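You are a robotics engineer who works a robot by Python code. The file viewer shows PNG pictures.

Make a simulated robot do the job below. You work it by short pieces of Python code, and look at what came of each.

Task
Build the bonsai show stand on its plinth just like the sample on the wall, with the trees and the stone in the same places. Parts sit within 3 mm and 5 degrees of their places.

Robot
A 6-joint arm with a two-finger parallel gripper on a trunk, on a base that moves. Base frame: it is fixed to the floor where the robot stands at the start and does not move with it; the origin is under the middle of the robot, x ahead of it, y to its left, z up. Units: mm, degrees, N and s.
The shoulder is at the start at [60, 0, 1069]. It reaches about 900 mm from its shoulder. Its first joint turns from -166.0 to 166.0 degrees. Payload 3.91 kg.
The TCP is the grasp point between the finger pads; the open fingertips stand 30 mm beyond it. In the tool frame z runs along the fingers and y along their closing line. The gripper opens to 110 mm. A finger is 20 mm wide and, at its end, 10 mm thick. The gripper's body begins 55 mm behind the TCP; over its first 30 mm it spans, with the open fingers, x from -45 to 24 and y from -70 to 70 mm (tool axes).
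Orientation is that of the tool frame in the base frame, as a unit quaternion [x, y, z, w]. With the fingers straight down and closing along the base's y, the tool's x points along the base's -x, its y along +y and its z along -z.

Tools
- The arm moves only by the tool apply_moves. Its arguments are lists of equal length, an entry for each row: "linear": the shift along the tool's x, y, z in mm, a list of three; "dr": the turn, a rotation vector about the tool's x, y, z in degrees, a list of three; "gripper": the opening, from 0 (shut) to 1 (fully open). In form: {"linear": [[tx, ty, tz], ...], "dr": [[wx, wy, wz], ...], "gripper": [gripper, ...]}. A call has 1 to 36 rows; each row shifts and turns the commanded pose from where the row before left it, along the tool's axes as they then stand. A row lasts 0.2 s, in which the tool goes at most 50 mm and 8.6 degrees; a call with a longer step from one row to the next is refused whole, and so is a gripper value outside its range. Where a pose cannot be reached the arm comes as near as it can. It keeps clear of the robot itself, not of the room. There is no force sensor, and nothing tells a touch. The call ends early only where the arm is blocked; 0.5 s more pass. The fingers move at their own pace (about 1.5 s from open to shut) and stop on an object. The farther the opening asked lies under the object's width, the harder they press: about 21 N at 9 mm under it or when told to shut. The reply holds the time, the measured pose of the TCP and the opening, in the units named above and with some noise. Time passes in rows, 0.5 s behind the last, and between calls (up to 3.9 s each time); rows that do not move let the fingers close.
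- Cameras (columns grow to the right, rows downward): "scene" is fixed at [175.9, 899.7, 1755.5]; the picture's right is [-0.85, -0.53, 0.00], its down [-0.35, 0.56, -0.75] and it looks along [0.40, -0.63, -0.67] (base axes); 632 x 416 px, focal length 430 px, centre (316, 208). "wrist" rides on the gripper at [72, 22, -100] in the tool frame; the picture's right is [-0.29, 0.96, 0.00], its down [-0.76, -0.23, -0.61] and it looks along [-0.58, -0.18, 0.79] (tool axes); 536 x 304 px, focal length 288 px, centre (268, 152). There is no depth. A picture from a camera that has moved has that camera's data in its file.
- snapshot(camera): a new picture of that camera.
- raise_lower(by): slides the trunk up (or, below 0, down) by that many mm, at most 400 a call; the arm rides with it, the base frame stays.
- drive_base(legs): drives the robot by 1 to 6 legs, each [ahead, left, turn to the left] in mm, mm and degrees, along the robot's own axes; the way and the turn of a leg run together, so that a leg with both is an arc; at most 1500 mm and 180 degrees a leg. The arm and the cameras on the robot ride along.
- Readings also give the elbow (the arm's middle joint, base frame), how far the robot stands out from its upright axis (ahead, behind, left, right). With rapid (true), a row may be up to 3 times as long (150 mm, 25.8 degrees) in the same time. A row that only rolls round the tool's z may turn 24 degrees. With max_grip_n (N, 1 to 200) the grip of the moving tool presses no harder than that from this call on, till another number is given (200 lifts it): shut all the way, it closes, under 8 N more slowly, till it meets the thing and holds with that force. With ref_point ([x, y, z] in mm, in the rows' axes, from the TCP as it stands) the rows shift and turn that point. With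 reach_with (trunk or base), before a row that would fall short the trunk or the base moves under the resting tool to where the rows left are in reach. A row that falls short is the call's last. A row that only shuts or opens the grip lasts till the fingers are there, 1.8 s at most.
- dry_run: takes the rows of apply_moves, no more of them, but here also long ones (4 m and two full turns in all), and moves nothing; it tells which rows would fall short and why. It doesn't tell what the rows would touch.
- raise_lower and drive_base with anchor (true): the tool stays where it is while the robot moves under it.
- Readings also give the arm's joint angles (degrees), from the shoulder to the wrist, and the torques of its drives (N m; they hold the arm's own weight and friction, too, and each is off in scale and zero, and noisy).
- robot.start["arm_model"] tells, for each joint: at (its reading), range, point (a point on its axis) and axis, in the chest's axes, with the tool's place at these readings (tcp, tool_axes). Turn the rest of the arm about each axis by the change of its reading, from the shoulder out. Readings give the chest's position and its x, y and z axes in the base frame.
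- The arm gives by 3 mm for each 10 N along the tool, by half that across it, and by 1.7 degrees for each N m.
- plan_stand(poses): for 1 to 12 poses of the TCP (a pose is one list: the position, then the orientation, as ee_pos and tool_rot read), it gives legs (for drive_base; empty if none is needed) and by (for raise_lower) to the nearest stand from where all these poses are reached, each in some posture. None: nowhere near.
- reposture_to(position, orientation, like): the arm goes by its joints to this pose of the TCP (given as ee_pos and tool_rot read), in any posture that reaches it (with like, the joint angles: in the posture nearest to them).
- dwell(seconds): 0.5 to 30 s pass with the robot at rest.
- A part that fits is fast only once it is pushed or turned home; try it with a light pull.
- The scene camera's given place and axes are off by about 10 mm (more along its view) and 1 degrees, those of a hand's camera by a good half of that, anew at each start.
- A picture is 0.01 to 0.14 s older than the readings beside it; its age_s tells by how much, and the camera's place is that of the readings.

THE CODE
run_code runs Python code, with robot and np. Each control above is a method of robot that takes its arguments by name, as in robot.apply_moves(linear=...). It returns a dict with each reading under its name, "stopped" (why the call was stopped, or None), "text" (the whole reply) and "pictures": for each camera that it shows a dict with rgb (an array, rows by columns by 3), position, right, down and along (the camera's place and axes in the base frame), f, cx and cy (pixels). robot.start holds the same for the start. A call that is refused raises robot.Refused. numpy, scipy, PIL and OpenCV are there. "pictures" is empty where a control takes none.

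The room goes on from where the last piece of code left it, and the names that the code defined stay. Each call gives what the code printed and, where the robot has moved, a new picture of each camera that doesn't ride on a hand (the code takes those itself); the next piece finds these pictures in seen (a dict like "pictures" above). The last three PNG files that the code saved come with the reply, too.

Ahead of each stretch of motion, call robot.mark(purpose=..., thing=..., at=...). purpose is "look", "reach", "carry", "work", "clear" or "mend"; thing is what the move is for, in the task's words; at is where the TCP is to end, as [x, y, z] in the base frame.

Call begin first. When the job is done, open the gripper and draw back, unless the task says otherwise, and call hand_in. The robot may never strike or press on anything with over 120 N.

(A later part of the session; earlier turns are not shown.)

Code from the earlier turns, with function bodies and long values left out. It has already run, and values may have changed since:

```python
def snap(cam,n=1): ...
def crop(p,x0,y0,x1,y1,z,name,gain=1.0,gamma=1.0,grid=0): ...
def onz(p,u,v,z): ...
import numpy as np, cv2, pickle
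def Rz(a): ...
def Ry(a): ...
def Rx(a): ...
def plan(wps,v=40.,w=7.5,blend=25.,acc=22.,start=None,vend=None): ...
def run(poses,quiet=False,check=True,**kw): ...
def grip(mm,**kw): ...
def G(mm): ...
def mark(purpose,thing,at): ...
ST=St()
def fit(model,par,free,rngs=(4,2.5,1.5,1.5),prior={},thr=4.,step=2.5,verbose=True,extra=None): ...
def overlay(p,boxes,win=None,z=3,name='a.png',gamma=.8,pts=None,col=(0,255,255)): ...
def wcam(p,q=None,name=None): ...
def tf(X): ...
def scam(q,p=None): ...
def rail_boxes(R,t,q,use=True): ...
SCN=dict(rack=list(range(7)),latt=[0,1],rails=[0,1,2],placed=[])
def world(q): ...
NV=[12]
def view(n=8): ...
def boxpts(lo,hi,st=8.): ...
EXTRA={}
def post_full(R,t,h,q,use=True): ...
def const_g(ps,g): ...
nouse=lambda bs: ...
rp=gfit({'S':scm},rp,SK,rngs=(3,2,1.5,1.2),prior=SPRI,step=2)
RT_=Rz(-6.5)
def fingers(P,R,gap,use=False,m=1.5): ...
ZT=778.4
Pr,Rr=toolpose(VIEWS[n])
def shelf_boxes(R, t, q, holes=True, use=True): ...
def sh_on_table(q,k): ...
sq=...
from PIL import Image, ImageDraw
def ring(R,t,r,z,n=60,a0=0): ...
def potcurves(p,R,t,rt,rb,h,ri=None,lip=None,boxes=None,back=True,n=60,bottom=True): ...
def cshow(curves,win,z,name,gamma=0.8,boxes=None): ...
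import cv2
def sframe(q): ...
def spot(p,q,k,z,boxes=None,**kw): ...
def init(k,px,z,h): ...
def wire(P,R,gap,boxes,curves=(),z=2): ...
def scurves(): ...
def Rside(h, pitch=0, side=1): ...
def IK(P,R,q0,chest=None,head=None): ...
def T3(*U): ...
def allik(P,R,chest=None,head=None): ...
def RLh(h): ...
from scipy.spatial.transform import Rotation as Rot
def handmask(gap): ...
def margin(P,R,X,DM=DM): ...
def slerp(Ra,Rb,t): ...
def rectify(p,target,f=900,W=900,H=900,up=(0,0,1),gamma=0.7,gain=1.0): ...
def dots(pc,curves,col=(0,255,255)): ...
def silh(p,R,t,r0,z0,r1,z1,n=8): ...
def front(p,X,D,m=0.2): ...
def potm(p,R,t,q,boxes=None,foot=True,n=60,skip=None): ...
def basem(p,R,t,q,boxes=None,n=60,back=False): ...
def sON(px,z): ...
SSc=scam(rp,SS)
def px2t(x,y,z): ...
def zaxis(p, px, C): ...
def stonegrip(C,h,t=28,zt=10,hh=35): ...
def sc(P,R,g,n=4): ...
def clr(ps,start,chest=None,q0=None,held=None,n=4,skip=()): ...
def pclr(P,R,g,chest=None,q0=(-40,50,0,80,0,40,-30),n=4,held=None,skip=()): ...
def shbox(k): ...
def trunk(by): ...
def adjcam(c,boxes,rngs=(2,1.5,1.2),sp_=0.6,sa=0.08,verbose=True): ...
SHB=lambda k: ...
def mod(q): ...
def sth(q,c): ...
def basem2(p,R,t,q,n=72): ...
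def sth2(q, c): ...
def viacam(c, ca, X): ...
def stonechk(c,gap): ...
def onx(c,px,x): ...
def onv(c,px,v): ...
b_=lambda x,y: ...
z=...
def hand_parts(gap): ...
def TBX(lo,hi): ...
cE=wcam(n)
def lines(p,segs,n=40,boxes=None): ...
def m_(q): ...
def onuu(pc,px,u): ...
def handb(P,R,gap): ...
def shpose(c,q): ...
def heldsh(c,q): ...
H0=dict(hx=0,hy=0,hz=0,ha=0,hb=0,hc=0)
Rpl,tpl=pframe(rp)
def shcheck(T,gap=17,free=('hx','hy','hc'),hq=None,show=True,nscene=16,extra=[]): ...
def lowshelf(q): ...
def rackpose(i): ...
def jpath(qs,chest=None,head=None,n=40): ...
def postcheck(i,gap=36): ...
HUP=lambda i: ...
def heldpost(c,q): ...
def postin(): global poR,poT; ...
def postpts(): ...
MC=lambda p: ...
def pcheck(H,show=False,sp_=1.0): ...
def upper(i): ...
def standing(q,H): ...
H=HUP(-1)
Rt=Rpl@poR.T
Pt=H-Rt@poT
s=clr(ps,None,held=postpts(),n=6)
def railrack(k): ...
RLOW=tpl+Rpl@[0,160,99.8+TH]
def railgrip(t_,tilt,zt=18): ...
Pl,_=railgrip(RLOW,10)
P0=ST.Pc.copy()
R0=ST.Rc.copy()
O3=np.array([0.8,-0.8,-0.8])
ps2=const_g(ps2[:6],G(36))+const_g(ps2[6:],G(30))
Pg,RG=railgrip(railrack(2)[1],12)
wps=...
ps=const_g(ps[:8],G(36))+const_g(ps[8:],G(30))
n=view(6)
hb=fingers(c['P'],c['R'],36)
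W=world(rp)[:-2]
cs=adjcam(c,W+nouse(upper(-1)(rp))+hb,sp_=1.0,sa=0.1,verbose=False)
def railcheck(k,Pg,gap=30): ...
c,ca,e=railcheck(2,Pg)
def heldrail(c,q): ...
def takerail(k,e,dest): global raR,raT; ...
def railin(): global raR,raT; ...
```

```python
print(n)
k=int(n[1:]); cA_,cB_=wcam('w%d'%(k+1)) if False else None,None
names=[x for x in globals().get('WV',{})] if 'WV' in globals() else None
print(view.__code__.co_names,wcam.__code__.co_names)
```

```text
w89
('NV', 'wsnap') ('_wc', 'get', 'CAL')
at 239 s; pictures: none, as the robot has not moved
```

```python
def lastviews(k=2): 
    m=NV[0] if isinstance(NV,list) else NV
    return [wcam('w%d'%i) for i in range(m-k+1,m+1)]
print(NV); va,vb=lastviews()
print(tf(va['P']),tf(vb['P']))
z=lambda c:cv2.resize(c['rgb'][0:70,175:265].astype(np.uint8),None,fx=8,fy=8,interpolation=cv2.INTER_CUBIC)
Image.fromarray(np.hstack([z(va),z(vb)])).save('a.png')
ca=adjcam(va,world(rp)+rail_boxes(*railrack(2),rp)+fingers(va['P'],va['R'],13),sp_=1.0,sa=0.1,verbose=False)
Rr,tr=railrack(2); Pt_=viacam(va,ca,va['P']); Rt_=MC(ca)@MC(va).T@va['R']; raR=Rt_.T@Rr; raT=Rt_.T@(tr-Pt_); print(raT)
def railpts(): return np.vstack([boxpts(np.array([-62,-6.7,20.]),np.array([62,6.7,31.5]),5.0)]+[boxpts(np.array([s*48-6.7,-6.7,-8.]),np.array([s*48+6.7,6.7,20]),5.0) for s in(-1,1)])@raR.T+raT
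Rt=Rpl@raR.T; Pt=RLOW-Rt@raT; print(tf(Pt),np.degrees(Rot.from_matrix(Rt.T@ST.Rc).magnitude()))
wps=[(T3(25,400,935),Rt,0),(T3(-3,500,975),Rt,0),(T3(0,690,998),Rt,0),(Pt+RT_@[-45,-20,28],Rt,0,28),(Pt+[-0.6,0.3,14],Rt,0,14)]
ps=const_g(plan(wps,blend=25),0); s=clr(ps,None,held=railpts(),n=7); print(len(ps),s)
```

```text
[93]
Traceback (most recent call last):
  File "code161", line 4, in <module>
    print(NV); va,vb=lastviews()
                     ~~~~~~~~~^^
  File "code161", line 3, in lastviews
    return [wcam('w%d'%i) for i in range(m-k+1,m+1)]
            ~~~~^^^^^^^^^
  File "code13", line 8, in wcam
    c=_wc(p,q,name);c['k1']=(q or {}).get('k1',CAL.get('k1',0.))/100;return c
KeyError: 'w93'
at 239 s; pictures: none, as the robot has not moved
```

```python
def lastviews(k=2): return [wcam('w%d'%i) for i in range(NV[0]-k,NV[0])]
va,vb=lastviews()
print(tf(va['P']),tf(vb['P']))
z=lambda c:cv2.resize(c['rgb'][0:70,175:265].astype(np.uint8),None,fx=8,fy=8,interpolation=cv2.INTER_CUBIC)
Image.fromarray(np.hstack([z(va),z(vb)])).save('a.png')
ca=adjcam(va,world(rp)+rail_boxes(*railrack(2),rp)+fingers(va['P'],va['R'],13),sp_=1.0,sa=0.1,verbose=False)
Rr,tr=railrack(2); Pt_=viacam(va,ca,va['P']); Rt_=MC(ca)@MC(va).T@va['R']; raR=Rt_.T@Rr; raT=Rt_.T@(tr-Pt_); print(raT)
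def railpts(): return np.vstack([boxpts(np.array([-62,-6.7,20.]),np.array([62,6.7,31.5]),5.0)]+[boxpts(np.array([s*48-6.7,-6.7,-8.]),np.array([s*48+6.7,6.7,20]),5.0) for s in(-1,1)])@raR.T+raT
Rt=Rpl@raR.T; Pt=RLOW-Rt@raT; print(tf(Pt),np.degrees(Rot.from_matrix(Rt.T@ST.Rc).magnitude()))
wps=[(T3(25,400,935),Rt,0),(T3(-3,500,975),Rt,0),(T3(0,690,998),Rt,0),(Pt+RT_@[-45,-20,28],Rt,0,28),(Pt+[-0.6,0.3,14],Rt,0,14)]
ps=const_g(plan(wps,blend=25),0); s=clr(ps,None,held=railpts(),n=7); print(len(ps),s)
```

```text
[ 98.35 368.48 839.13] [ 97.87 368.99 884.52]
[ 6.2  -0.04 41.97]
[141.63 813.28 968.04] 0.15722028478288125
20 6 row 19/20 (held, part@144,733,917) | 19 row 5/20 (held, part@95,493,917) | 19 row 19/20 (held, part@96,813,910) | 19 row 19/20 (held, part@192,813,910) | 21 row 10/20 (held, part@95,653,975) | 22 row 19/20 (wrist, wallshelf) | 23 row 19/20 (held, part@192,813,858) | q min [-39.  11.  66. -11.  22. -15.   0.] max [ 17.  47. 124.   6.  59.  53.   0.] maxstep [ 8.  7.  6.  3.  3. 10.]
at 239 s; pictures: a.png
```

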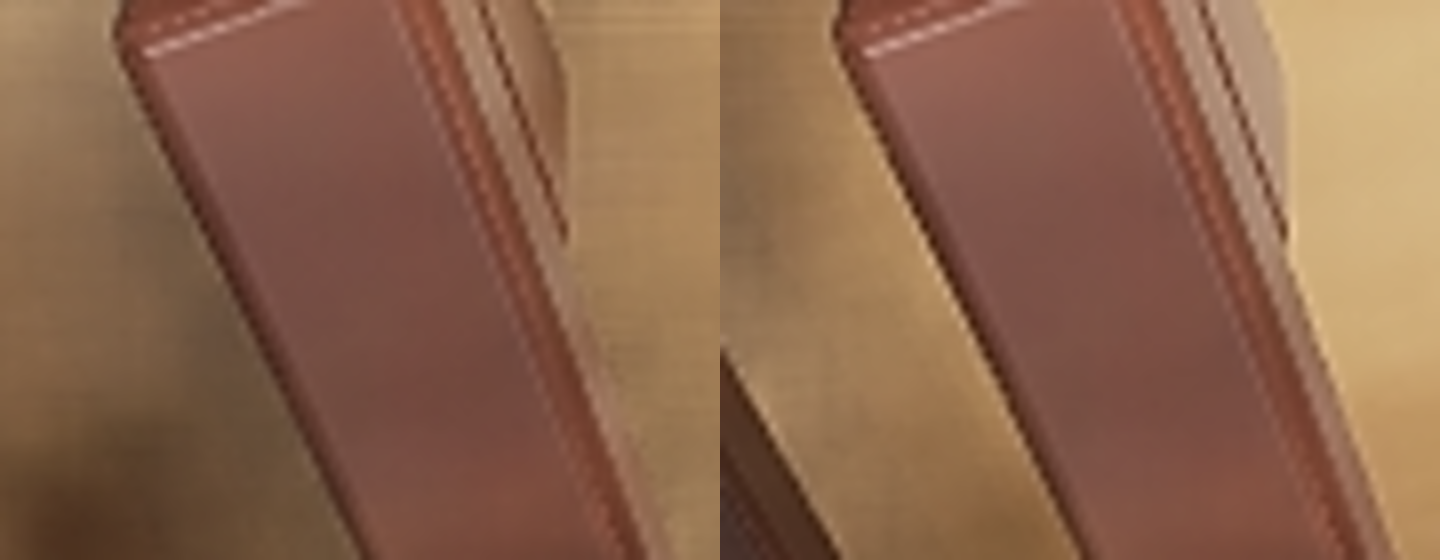

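```python
wps=[(T3(18,395,935),Rt,0),(T3(-8,500,975),Rt,0),(T3(-4,695,998),Rt,0),(Pt+RT_@[-45,-18,28],Rt,0,28),(Pt+[-0.6,0.3,14],Rt,0,14)]
ps=const_g(plan(wps,blend=25),0); print(len(ps),clr(ps,None,held=railpts(),n=6))
mark('carry','rail',Pt)
run(ps); assert ST.gap>12
def rcheck(H,show=False,sp_=1.0):
    n=view(8); c=wcam(n); R=c['R']@raR; t=c['P']+c['R']@raT
    oth=sum([EXTRA[k] for k in EXTRA if k in('stone','redpot','redcrown')],[])
    hb=nouse(rail_boxes(R,t,rp))+fingers(c['P'],c['R'],ST.gap)
    ca=adjcam(c,world(rp)+hb+oth,sp_=sp_,sa=0.1,verbose=show)
    t2=viacam(c,ca,t); R2=MC(ca)@MC(c).T@R
    rot=np.degrees(Rot.from_matrix(Rpl.T@R2).as_rotvec())
    print('reading',np.round(Rpl.T@(t-H),2),'camera',np.round(Rpl.T@(t2-H),2),'turn',np.round(rot,2))
    rcheck.v=(c,ca,R2,t2); return Rpl.T@(t2-H)
e=rcheck(RLOW,True); c,ca,R2,t2=rcheck.v
overlay(ca,world(rp)+rail_boxes(R2,t2,rp)+fingers(c['P'],c['R'],13),None,2.4,'a.png')
```

```text
21 6 row 20/21 (held, part@144,733,917) | 19 row 20/21 (held, part@96,813,910) | 19 row 20/21 (held, part@192,813,910) | 22 row 20/21 (wrist, wallshelf) | 23 row 20/21 (held, part@192,813,858) | 23 row 20/21 (held, part@96,813,858) | q min [-40.  11.  66. -12.  22. -15.   0.] max [ 17.  47. 125.   6.  59.  54.   0.] maxstep [ 8.  7.  6.  3.  3. 11.]
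t 244.3 P [590.3 237.  982.4] meas-cmd [ 0.13 -0.6   0.36] [ 0.05 -0.13  0.18] gap 13.0 q [-37.3  46.9   0.   65.6  -9.5  58.9  48.1] stopped None
n [397] med [0.22]
cx_=0.16(0.17)  cy_=0.04(0.13)  cz_=-1.64(0.17)  ca=0.04(0.04)  cb=-0.04(0.04)  cc=-0.08(0.03)
reading [-0.12  0.29 14.61] camera [ 0.08  0.31 13.02] turn [ 0.08 -0.2   0.03]
at 244 s; pictures: scene, a.png
```

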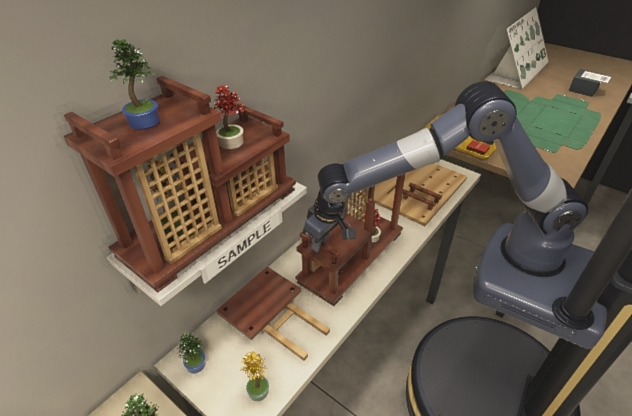

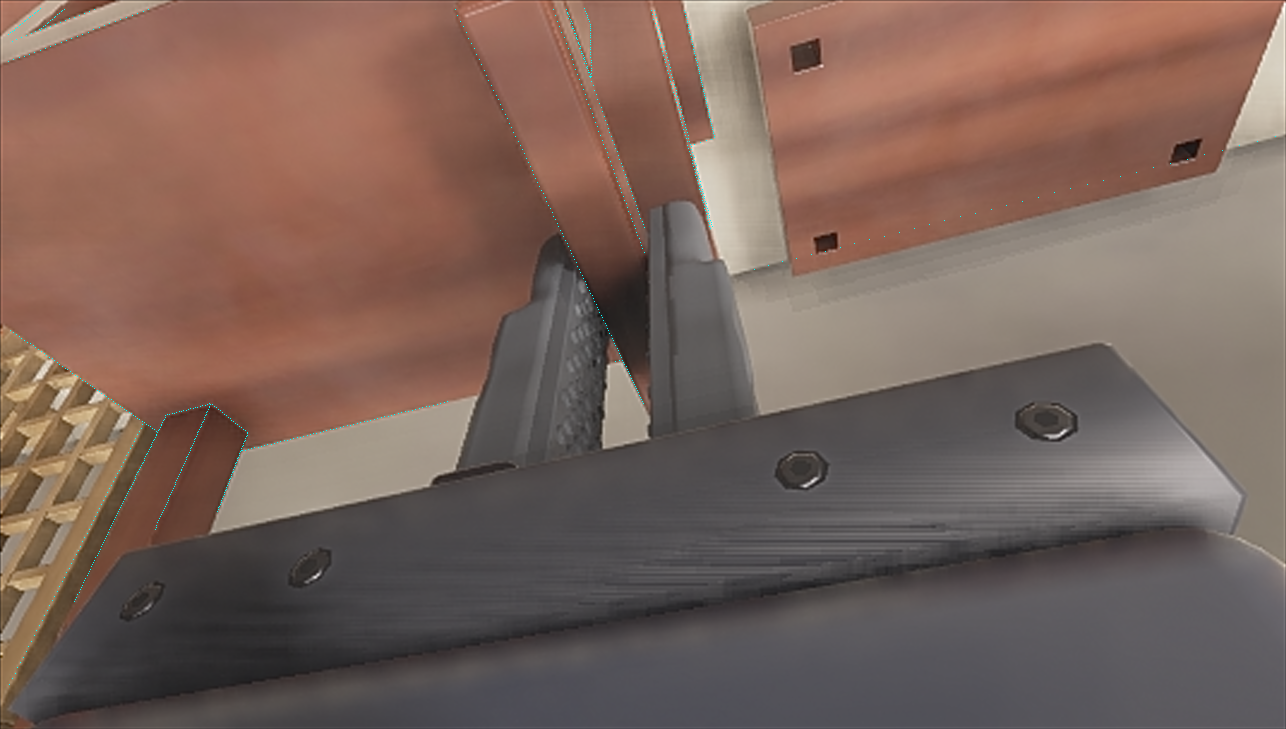

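```python
mark('work','rail',Pt)
d=Rpl@[-0.5*e[0],-0.5*e[1],0]
run(const_g(plan([(ST.Pc+d+[0,0,-3],ST.Rc,0,3.5),(ST.Pc+d+[0,0,-e[2]-1.3],ST.Rc,0,3.5)],blend=1),0))
e=rcheck(RLOW); print(ST.last['joint torques'])
va,vb=lastviews(); Image.fromarray(np.hstack([z(va),z(vb)])).save('a.png')
```

```text
t 245.6 P [590.7 236.1 968.8] meas-cmd [ 0.59 -1.35  1.08] [ 0.17 -0.26  0.08] gap 13.0 q [-37.1  47.7   0.   66.6  -9.7  57.   48.4] stopped None
reading [ 1.21 -1.51  0.61] camera [ 1.05 -0.12 -0.72] turn [-0.14 -0.51 -0.16]
[-0.46, -17.02, 0.55, -5.95, -0.22, 0.12, -0.03]
at 246 s; pictures: scene, a.png
```

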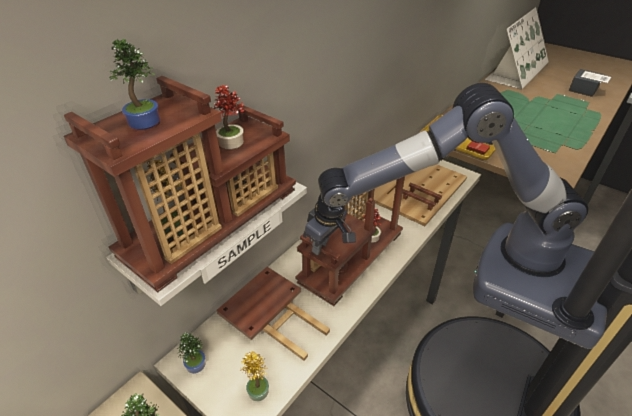

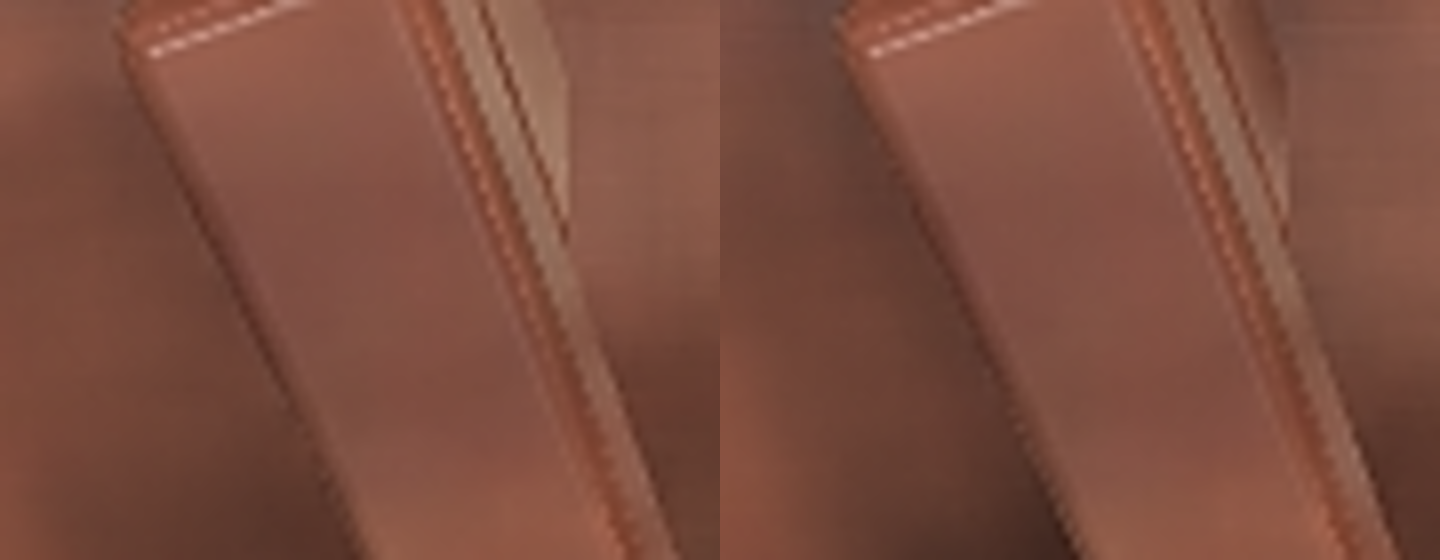

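```python
SCN['placed'].append(lambda q:rail_boxes(Rpl,RLOW,q))
c,ca,R2,t2=rcheck.v
print('table rear edge',[np.round(tf(onz(ca,x/2.4,y/2.4,z_)),1) for x,y in[(1240,148)] for z_ in(778.4,780)])
# wall/wall-shelf junction seen from two level views
def plane(p,a,b):
    n=np.cross(onz(p,a[0],a[1],p['position'][2]+100)-p['position'],onz(p,b[0],b[1],p['position'][2]+100)-p['position']); return n/np.linalg.norm(n),p['position']
for zz in(1141,1143,1145): print(zz,[np.round(tf(onz(cE,x/2.4,y/2.4,zz)),1) for x,y in[(100,62),(345,400)]])
crop(cE,0,0,200,220,5,'a.png',gamma=0.8)
crop(SSc,120,300,260,400,8,'b.png',gamma=0.9)
crop(c,280,30,536,150,5,'c.png',gamma=0.9)
sq3=fit(lambda q:[(ca,shelf_boxes(*sh_on_table(q,'SA'),q)+nouse(world(rp)[1:])+fingers(c['P'],c['R'],13))],dict(sq),['SAu','SAv','SAa'],rngs=(2,1.2,1))
```

```text
table rear edge [array([ 313.6, 1078.8,  778.4]), array([ 312.1, 1077.5,  780. ])]
1141 [array([ 325.1,  897.5, 1141. ]), array([ 323.4, 1184.5, 1141. ])]
1143 [array([ 327.6,  897.5, 1143. ]), array([ 326. , 1186.2, 1143. ])]
1145 [array([ 330.2,  897.6, 1145. ]), array([ 328.5, 1187.8, 1145. ])]
n [218] med [0.19]
SAu=236.41(0.07)  SAv=958.93(0.07)  SAa=0.16(0.06)
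at 246 s; pictures: a.png, b.png, c.png
```

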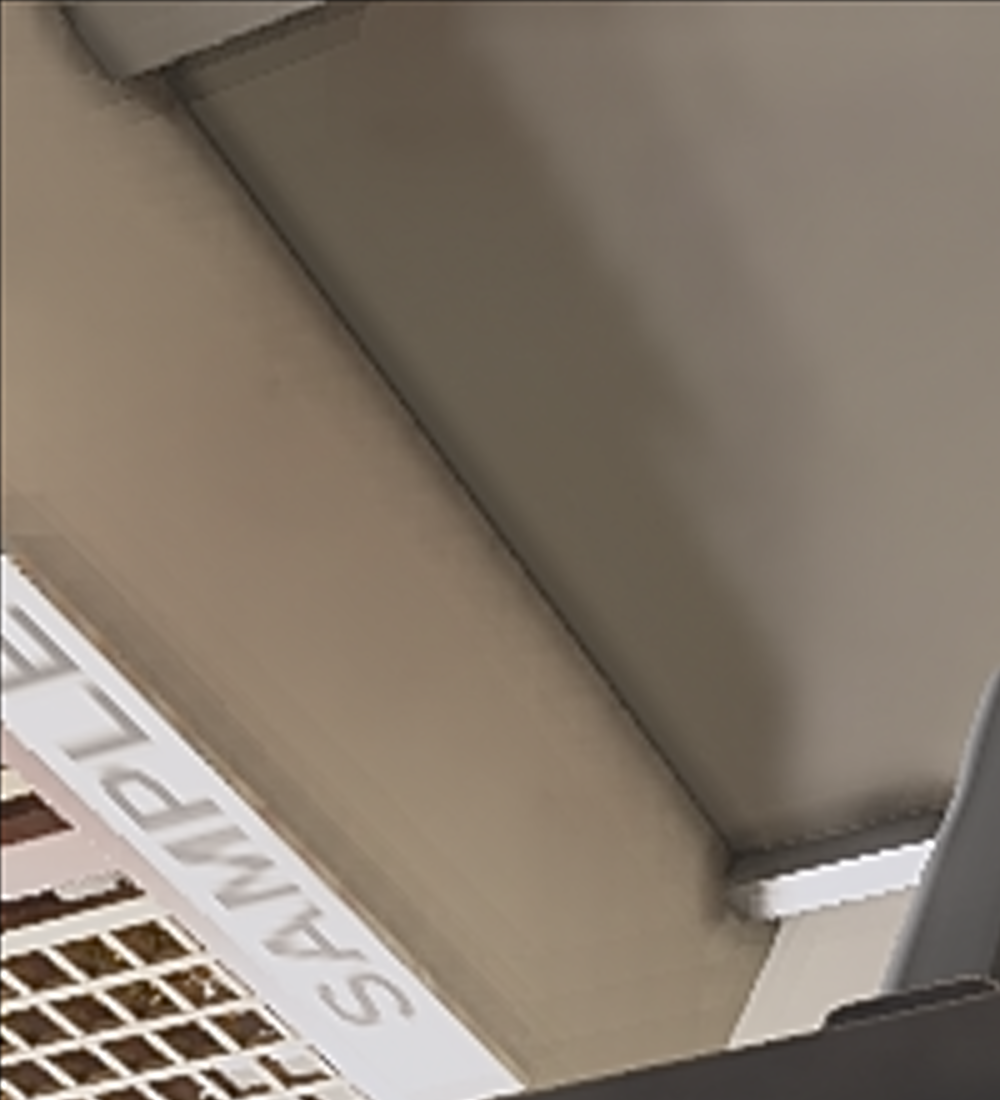

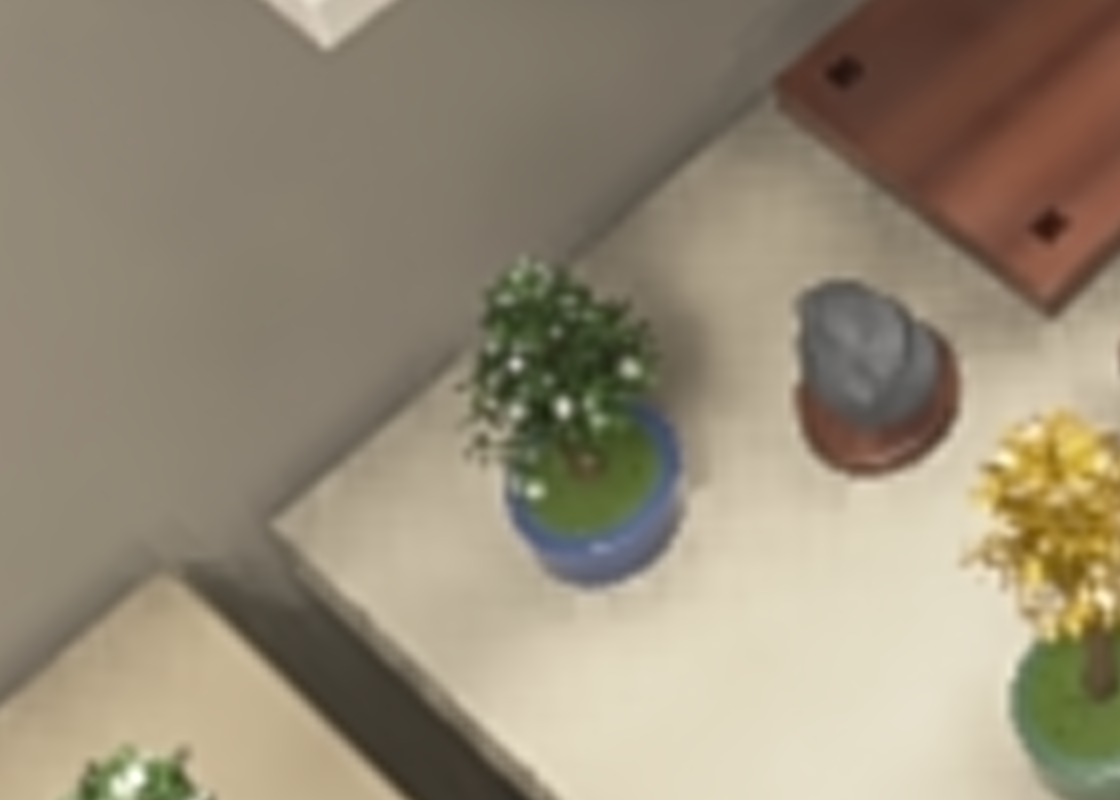

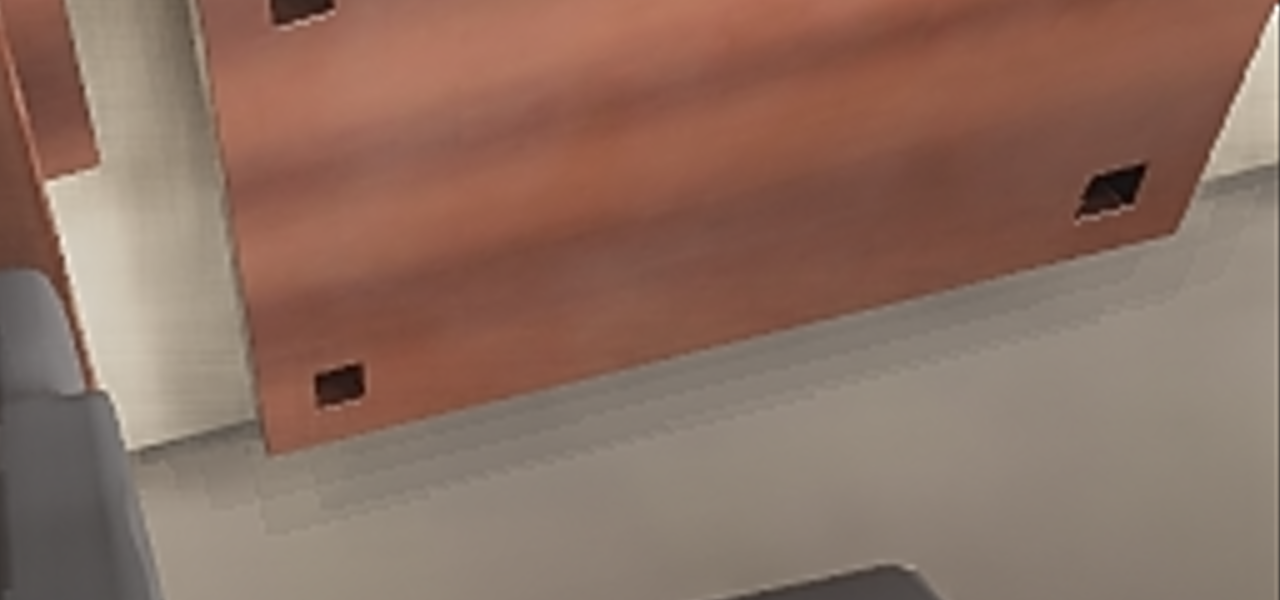

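```python
vA=958.9; uA=171.9
def tipc(u,z,th,g=40,v=vA):
    R=Rside(0,th); return T3(u,v,z)-30*R[:,2]-(g/2)*R[:,1],R
PA0,RA=tipc(uA-7,803.5,24); print(tf(PA0),RA[:,1])
P0=ST.Pc.copy(); R0=ST.Rc.copy()
wps=[(P0-42*R0[:,2],R0,G(30),20),(T3(70,850,1000),slerp(R0,RA,0.25),G(30)),(T3(75,940,905),slerp(R0,RA,0.9),G(40)),(PA0+RT_@[-30,0,16],RA,G(40),25),(PA0,RA,G(40),12)]
ps=plan(wps,start=(P0,R0,G(30)),blend=22); ps=const_g(ps[:6],G(30))+const_g(ps[6:],G(40))
print(len(ps),clr(ps,(P0,R0,G(30)),n=9))
for u,z_,th in[(189,803.5,24),(187.5,792.8,24),(222,792.8,24)]:
    P,R=tipc(u,z_,th); print(pclr(P,R,40,q0=(-55,85,0,50,-100,60,40),n=6))
```

```text
[145.63 958.93 833.97] [-0.4   0.05 -0.91]
22 6 row 21/22 (finger, strip) | 7 row 21/22 (finger, shA) | 8 row 1/22 (finger, part@144,813,951) | 14 row 0/22 (finger, part@144,733,917) | 15 row 21/22 (finger, table) | 17 row 21/22 (body, battens) | 22 row 0/22 (wrist, wallshelf) | 22 row 8/22 (finger, part@96,813,936) | 23 row 2/22 (body, wallshelf) | q min [-63.  44.  53. -87.  56.  36.   0.] max [-38.  79.  70.  -9.  63.  50.   0.] maxstep [4. 4. 3. 5. 2. 1.]
-8 (finger, shA) | 13 (finger, strip) | 15 (finger, table) | 17 (body, battens) | 26 (finger, battens) | 28 (body, table) [-56, 81, 0, 49, -87, 54, 33]
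-2 (finger, shA) | 3 (finger, strip) | 5 (finger, table) | 12 (body, battens) | 18 (body, table) | 26 (finger, battens) [-56, 82, 0, 49, -88, 54, 34]
-8 (finger, shA) | 5 (finger, table) | 12 (body, battens) | 12 (finger, strip) | 18 (body, table) | 23 (body, strip) [-53, 84, 0, 43, -87, 52, 30]
at 246 s; pictures: none, as the robot has not moved
```

```python
mark('clear','rail',P0-42*R0[:,2])
grip(30)
n=view(6); c=wcam(n); hb=fingers(c['P'],c['R'],30); W=world(rp)[:-3]
cs=adjcam(c,W+nouse(rail_boxes(Rpl,RLOW,rp))+hb,sp_=1.0,sa=0.1,verbose=False)
overlay(cs,W+rail_boxes(Rpl,RLOW,rp)+hb,(150,0,380,200),4,'b.png')
mark('reach','top shelf board',PA0)
run(ps)
BAT=[dict(b,use=True) for b in EXTRA['battens']+EXTRA['strip']]
n=view(10); cA=wcam(n)
def tipof(c,g): return tf(c['P']+30*c['R'][:,2]+g/2*c['R'][:,1])
print('tip',tipof(cA,ST.gap))
overlay(cA,SHB('SA')+BAT+fingers(cA['P'],cA['R'],40),None,2.4,'a.png')
```

```text
t 246.4 P [591.9 235.  968.3] meas-cmd [ 1.79 -2.45  0.58] [ 0.06 -0.25  0.07] gap 30.1 q [-37.1  47.8   0.   66.5  -9.7  57.   48.4] stopped None
t 251.2 P [613.1 379.4 833. ] meas-cmd [ 2.12 -2.2  -0.97] [-0.07  0.11 -0.22] gap 39.9 q [-57.4  79.3   0.   52.8 -87.5  55.4  35.8] stopped None
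tip [168.34 957.25 803.07]
at 251 s; pictures: scene, b.png, a.png
```

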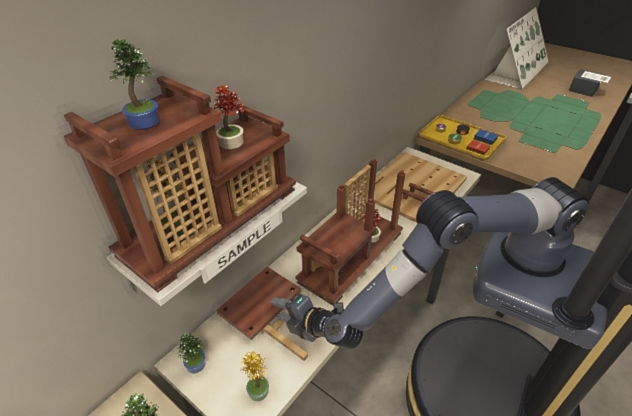

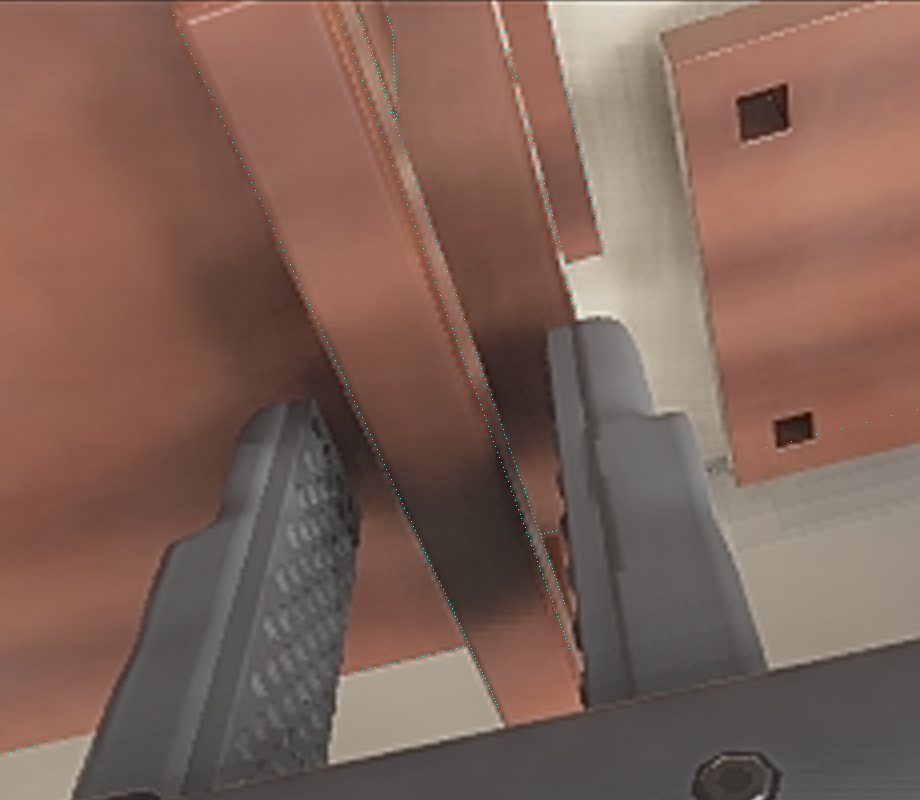

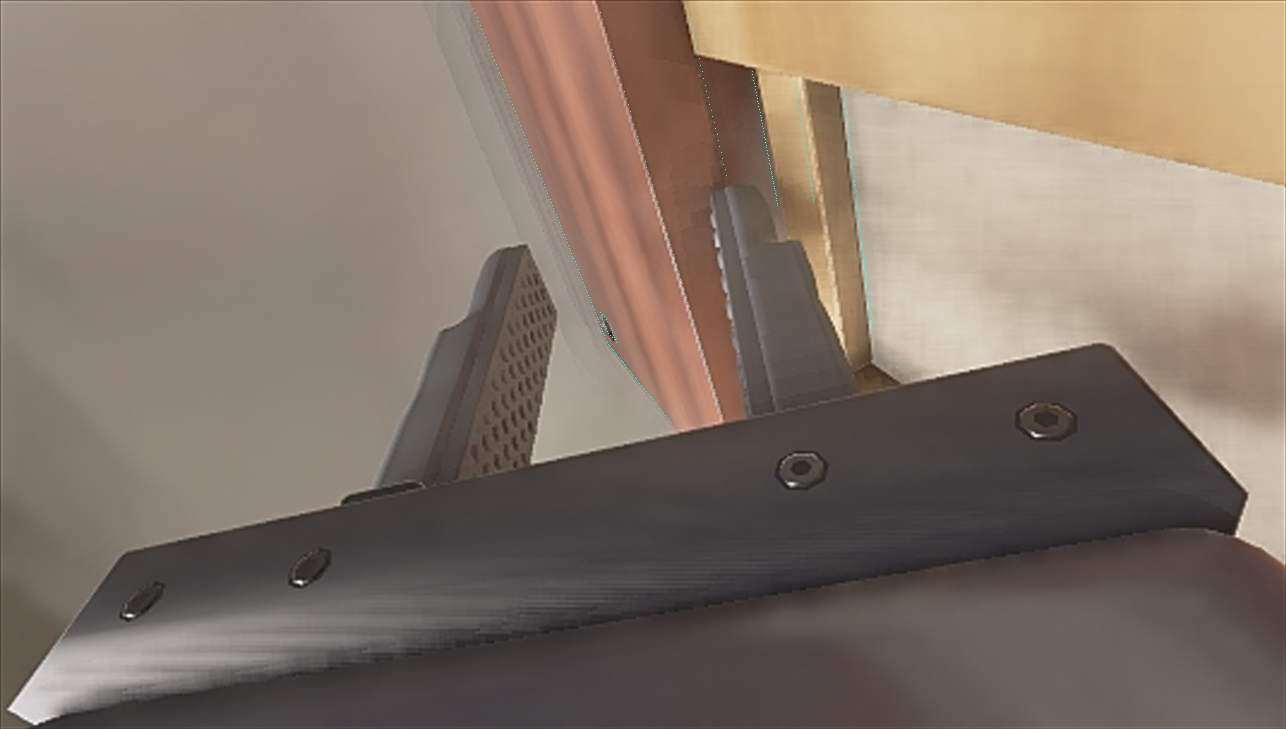

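```python
P0=ST.Pc.copy()
mark('work','top shelf board',tipc(187.5,793,24)[0])
ps=const_g(plan([(P0+RT_@[21.5,1,0],RA,G(40),7)]),G(40))
ps+=const_g(plan([(P0+RT_@[19.5,1,-3],RA,G(40),4),(P0+RT_@[19.5,1,-9.8],RA,G(40),4)],start=ps[-1],blend=1),G(40))
run(ps)
def Acheck(q0,free=('SAu','SAv','SAa'),g=40):
    n=view(10); c=wcam(n); S_=snap('scene',12); Sc_=scam(rp,S_)
    q=fit(lambda q:[(Sc_,shelf_boxes(*sh_on_table(q,'SA'),q)+handb(c['P'],c['R'],g))],dict(q0),list(free),rngs=(3,2,1.2,1))
    ca=adjcam(c,BAT+shelf_boxes(*sh_on_table(q,'SA'),q)+fingers(c['P'],c['R'],g),sp_=1.0,sa=0.1)
    X=c['P']+30*c['R'][:,2]+ST.gap/2*c['R'][:,1]
    print('tip by reading',tf(X),'by camera',tf(viacam(c,ca,X)),'edge u',q['SAu']-q['sW'])
    overlay(ca,BAT+shelf_boxes(*sh_on_table(q,'SA'),q)+fingers(c['P'],c['R'],g),(160,0,400,200),5,'a.png')
    return q,c,ca,Sc_
qA,c,ca,Sc_=Acheck(dict(sq,SAu=sq['SAu']+17))
```

```text
t 253.0 P [632.8 379.9 825.8] meas-cmd [ 2.33 -0.49  1.63] [ 0.01  0.06 -0.07] gap 39.9 q [-55.8  81.6   0.   49.1 -87.5  54.3  34. ] stopped None
n [119] med [0.22]
SAu=253.29(0.22)  SAv=958.31(0.25)  SAa=-0.27(0.20)
n [279] med [0.27]
cx_=-1.32(0.21)  cy_=-1.63(0.66)  cz_=-0.06(0.20)  ca=-0.01(0.05)  cb=0.03(0.05)  cc=-0.13(0.08)
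tip by reading [186.99 959.82 795.12] by camera [185.99 957.75 794.97] edge u 188.431184604186
at 253 s; pictures: scene, a.png
```

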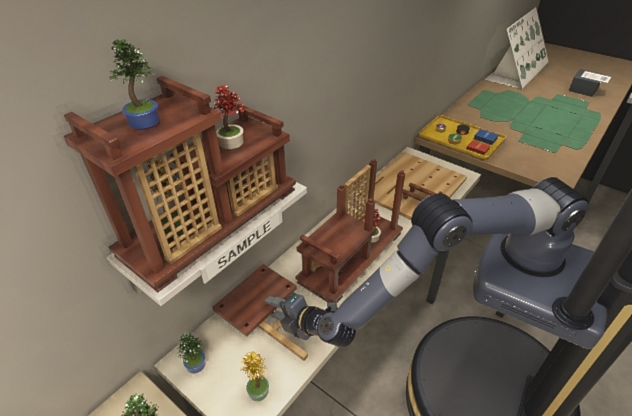

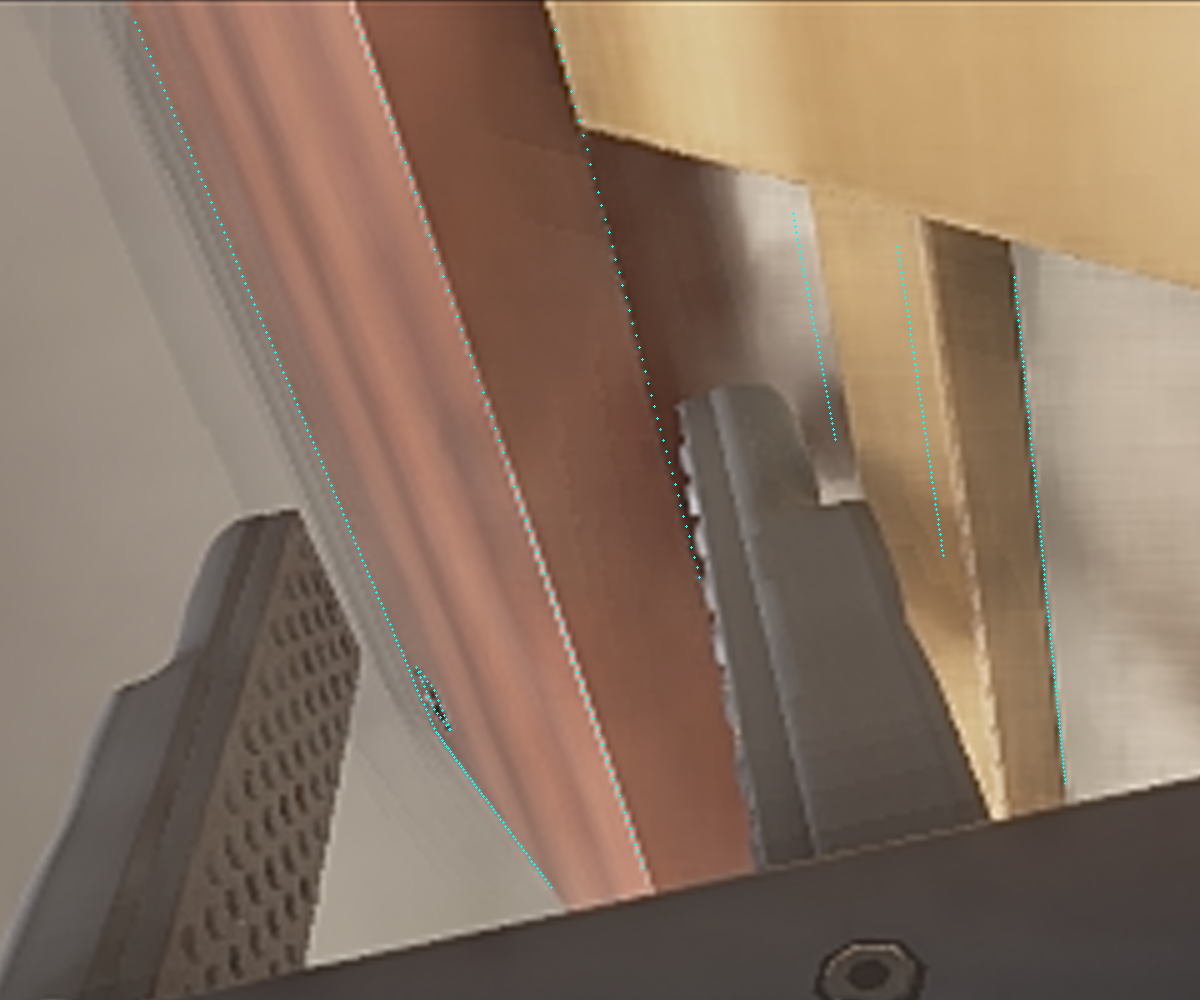

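```python
P0=ST.Pc.copy()
mark('reach','top shelf board',tipc(220,792.7,24)[0])
ps=const_g(plan([(P0+RT_@[1.5,0,-1.5],RA,G(40),2.5),(P0+RT_@[34,0,-1.5],RA,G(40),6)],blend=1),G(40))
run(ps); print(ST.last['joint torques'])
n=view(10); c=wcam(n); S_=snap('scene',16); Sc_=scam(rp,S_)
def Apose(q):
    R=RT_@Rz(q['ac'])@Ry(q['ab'])@Rx(q['aa']); return R,T3(q['au'],q['av'],q['az'])+R@[sq['sW'],0,0]   # au,av,az: middle of the lower front edge
aq=dict(au=193,av=958.5,az=803,aa=0,ab=4,ac=0)
def Afit(c,Sc_,aq,g,rngs=(5,3,2,1.2,1)):
    ca=adjcam(c,[BAT[0],BAT[1]]+nouse(BAT[2:]+shelf_boxes(*Apose(aq),sq))+fingers(c['P'],c['R'],g),sp_=0.6,sa=0.08,verbose=False)
    q=fit(lambda q:[(Sc_,shelf_boxes(*Apose(q),sq)+handb(c['P'],c['R'],g)),(ca,shelf_boxes(*Apose(q),sq)+fingers(c['P'],c['R'],g)+nouse(BAT))],dict(aq),list(aq),rngs=rngs)
    overlay(ca,BAT+shelf_boxes(*Apose(q),sq)+fingers(c['P'],c['R'],g),(160,0,400,200),5,'a.png')
    overlay(Sc_,shelf_boxes(*Apose(q),sq)+handb(c['P'],c['R'],g),(200,255,330,355),8,'b.png')
    return q
print('tip',tipof(c,ST.gap)); aq=Afit(c,Sc_,aq,40)
```

```text
t 254.5 P [661.3 376.1 823.6] meas-cmd [-2.95 -0.44  0.93] [ 0.01  0.4  -0.18] gap 41.6 q [-53.2  83.8   0.   44.  -86.6  52.2  29.9] stopped None
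[4.11, -26.14, 0.1, -8.67, -1.78, 1.05, -0.08]
tip [215.99 958.81 792.03]
n [103, 187] med [0.29 0.17]
au=194.92(0.29)  av=957.80(0.37)  az=801.86(0.12)  aa=0.20(0.06)  ab=3.87(0.04)  ac=1.16(0.23)
at 255 s; pictures: scene, a.png, b.png
```

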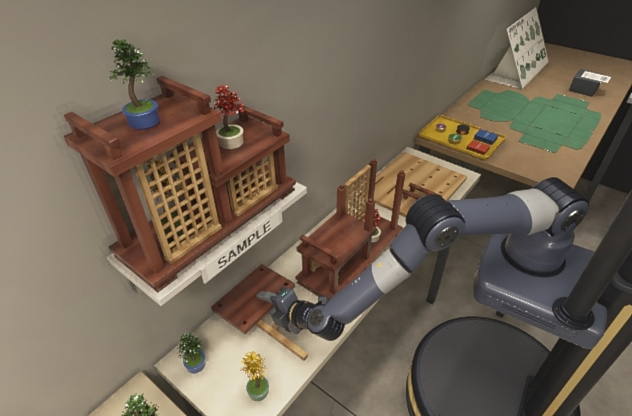

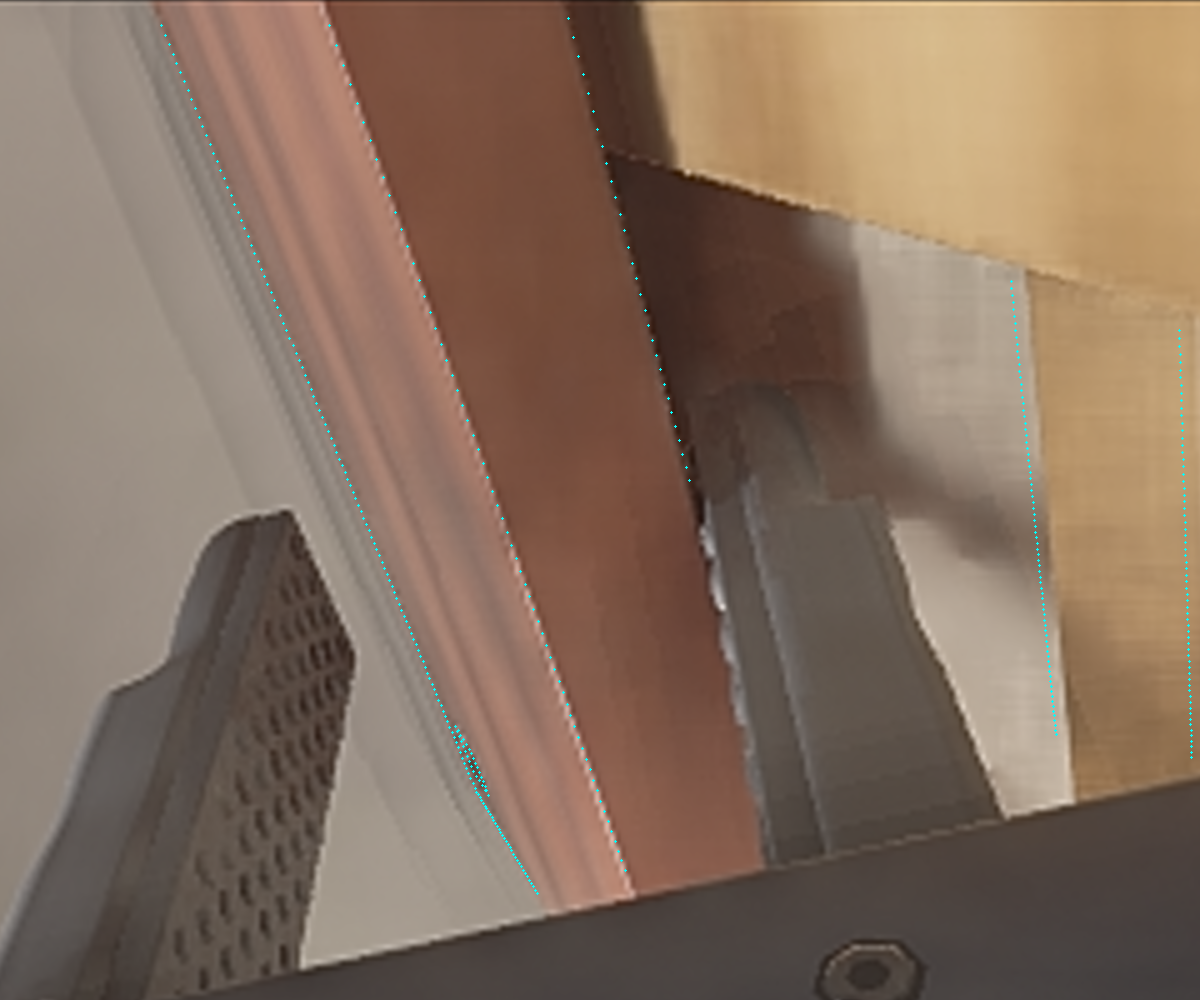

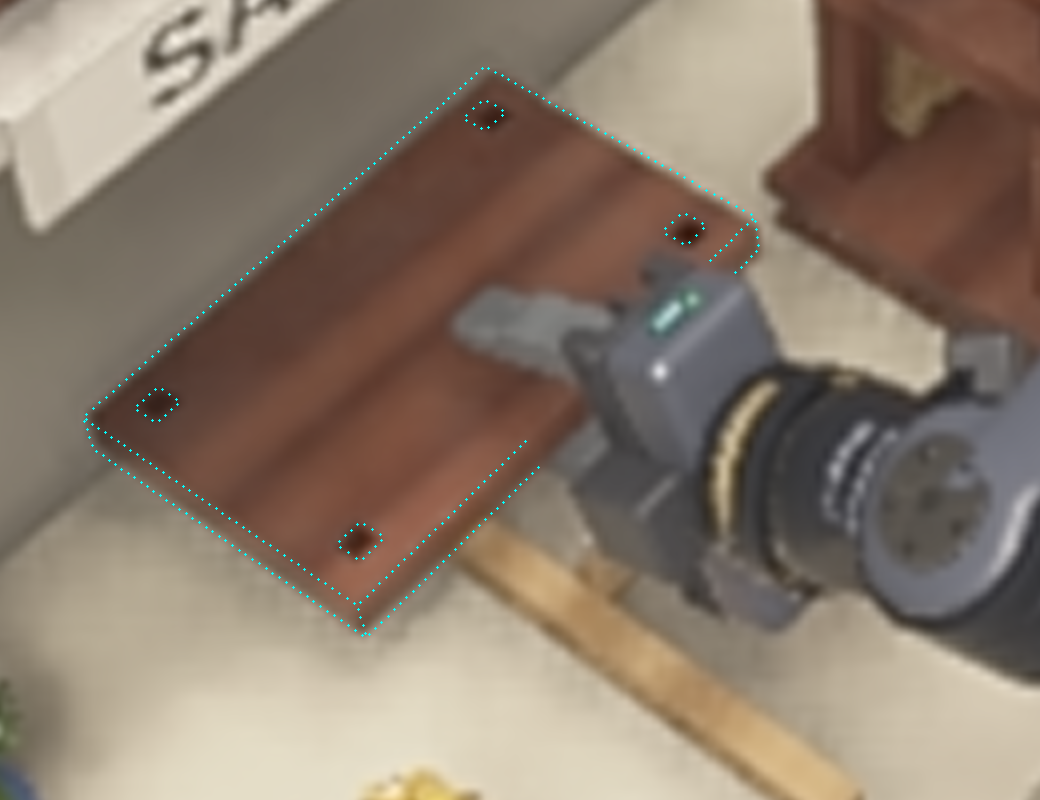

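```python
EXTRA['strip']=[TBX([149.5,923,ZT],[165.2,997,786.6])]
del EXTRA['shA']
P3,R3=tipc(211.5,805.5,14.5,40,958.6)
ps=const_g(plan([(P3-[0.5,0,0.3],R3,G(40),6)],w=2.6),G(40)); print(len(ps),clr(ps,None,n=5))
print([np.round(tf(p[0]+30*p[1][:,2]+20*p[1][:,1]),1).tolist() for p in ps])
```

```text
25 4 row 0/25 (finger, table) | 12 row 24/25 (body, battens) | 12 row 0/25 (finger, strip) | 15 row 24/25 (body, table) | 26 row 24/25 (finger, battens) | q min [-55.  84.  43. -98.  52.  30.   0.] max [-53.  86.  45. -87.  59.  39.   0.] maxstep [0. 0. 0. 0. 0. 0.]
[[218.1, 959.8, 792.7], [217.8, 959.7, 793.2], [217.6, 959.7, 793.7], [217.3, 959.6, 794.2], [217.0, 959.6, 794.7], [216.7, 959.5, 795.2], [216.4, 959.5, 795.7], [216.1, 959.4, 796.3], [215.8, 959.4, 796.8], [215.5, 959.3, 797.3], [215.2, 959.3, 797.8], [214.9, 959.2, 798.3], [214.6, 959.1, 798.9], [214.3, 959.1, 799.4], [214.0, 959.0, 799.9], [213.7, 959.0, 800.4], [213.4, 958.9, 801.0], [213.1, 958.9, 801.5], [212.8, 958.8, 802.0], [212.5, 958.8, 802.6], [212.2, 958.7, 803.1], [211.9, 958.7, 803.6], [211.6, 958.6, 804.2], [211.3, 958.6, 804.7], [211.0, 958.5, 805.2]]
at 255 s; pictures: none, as the robot has not moved
```

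```python
def lin(P,R,g,n,start=None):
    P0,R0=(ST.Pc,ST.Rc) if start is None else start[:2]
    return [(P0+(P-P0)*k/n,slerp(R0,R,k/n),g) for k in range(1,n+1)]
run(lin(P3-[0.5,0,0.3],R3,G(40),4)); print(ST.last['joint torques'])
n=view(10); c=wcam(n); S_=snap('scene',16); Sc_=scam(rp,S_)
print('tip',tipof(c,ST.gap)); aq=Afit(c,Sc_,dict(aq,au=191,az=811,ab=9.5,ac=0),40,rngs=(6,4,3,2,1.2,1))
```

```text
t 255.7 P [653.6 376.6 832.3] meas-cmd [ 1.58 -0.05  0.23] [0.18 0.05 0.18] gap 40.2 q [-54.9  85.2   0.   45.8 -98.   59.   39.7] stopped None
[-1.26, -22.66, 0.06, -5.62, -0.83, 1.02, -0.04]
tip [213.22 958.64 805.71]
n [106, 101] med [0.14 0.12]
au=194.89(0.22)  av=958.10(0.36)  az=810.41(0.03)  aa=-0.16(0.06)  ab=11.23(0.19)  ac=-0.15(0.20)
at 256 s; pictures: scene, a.png, b.png
```

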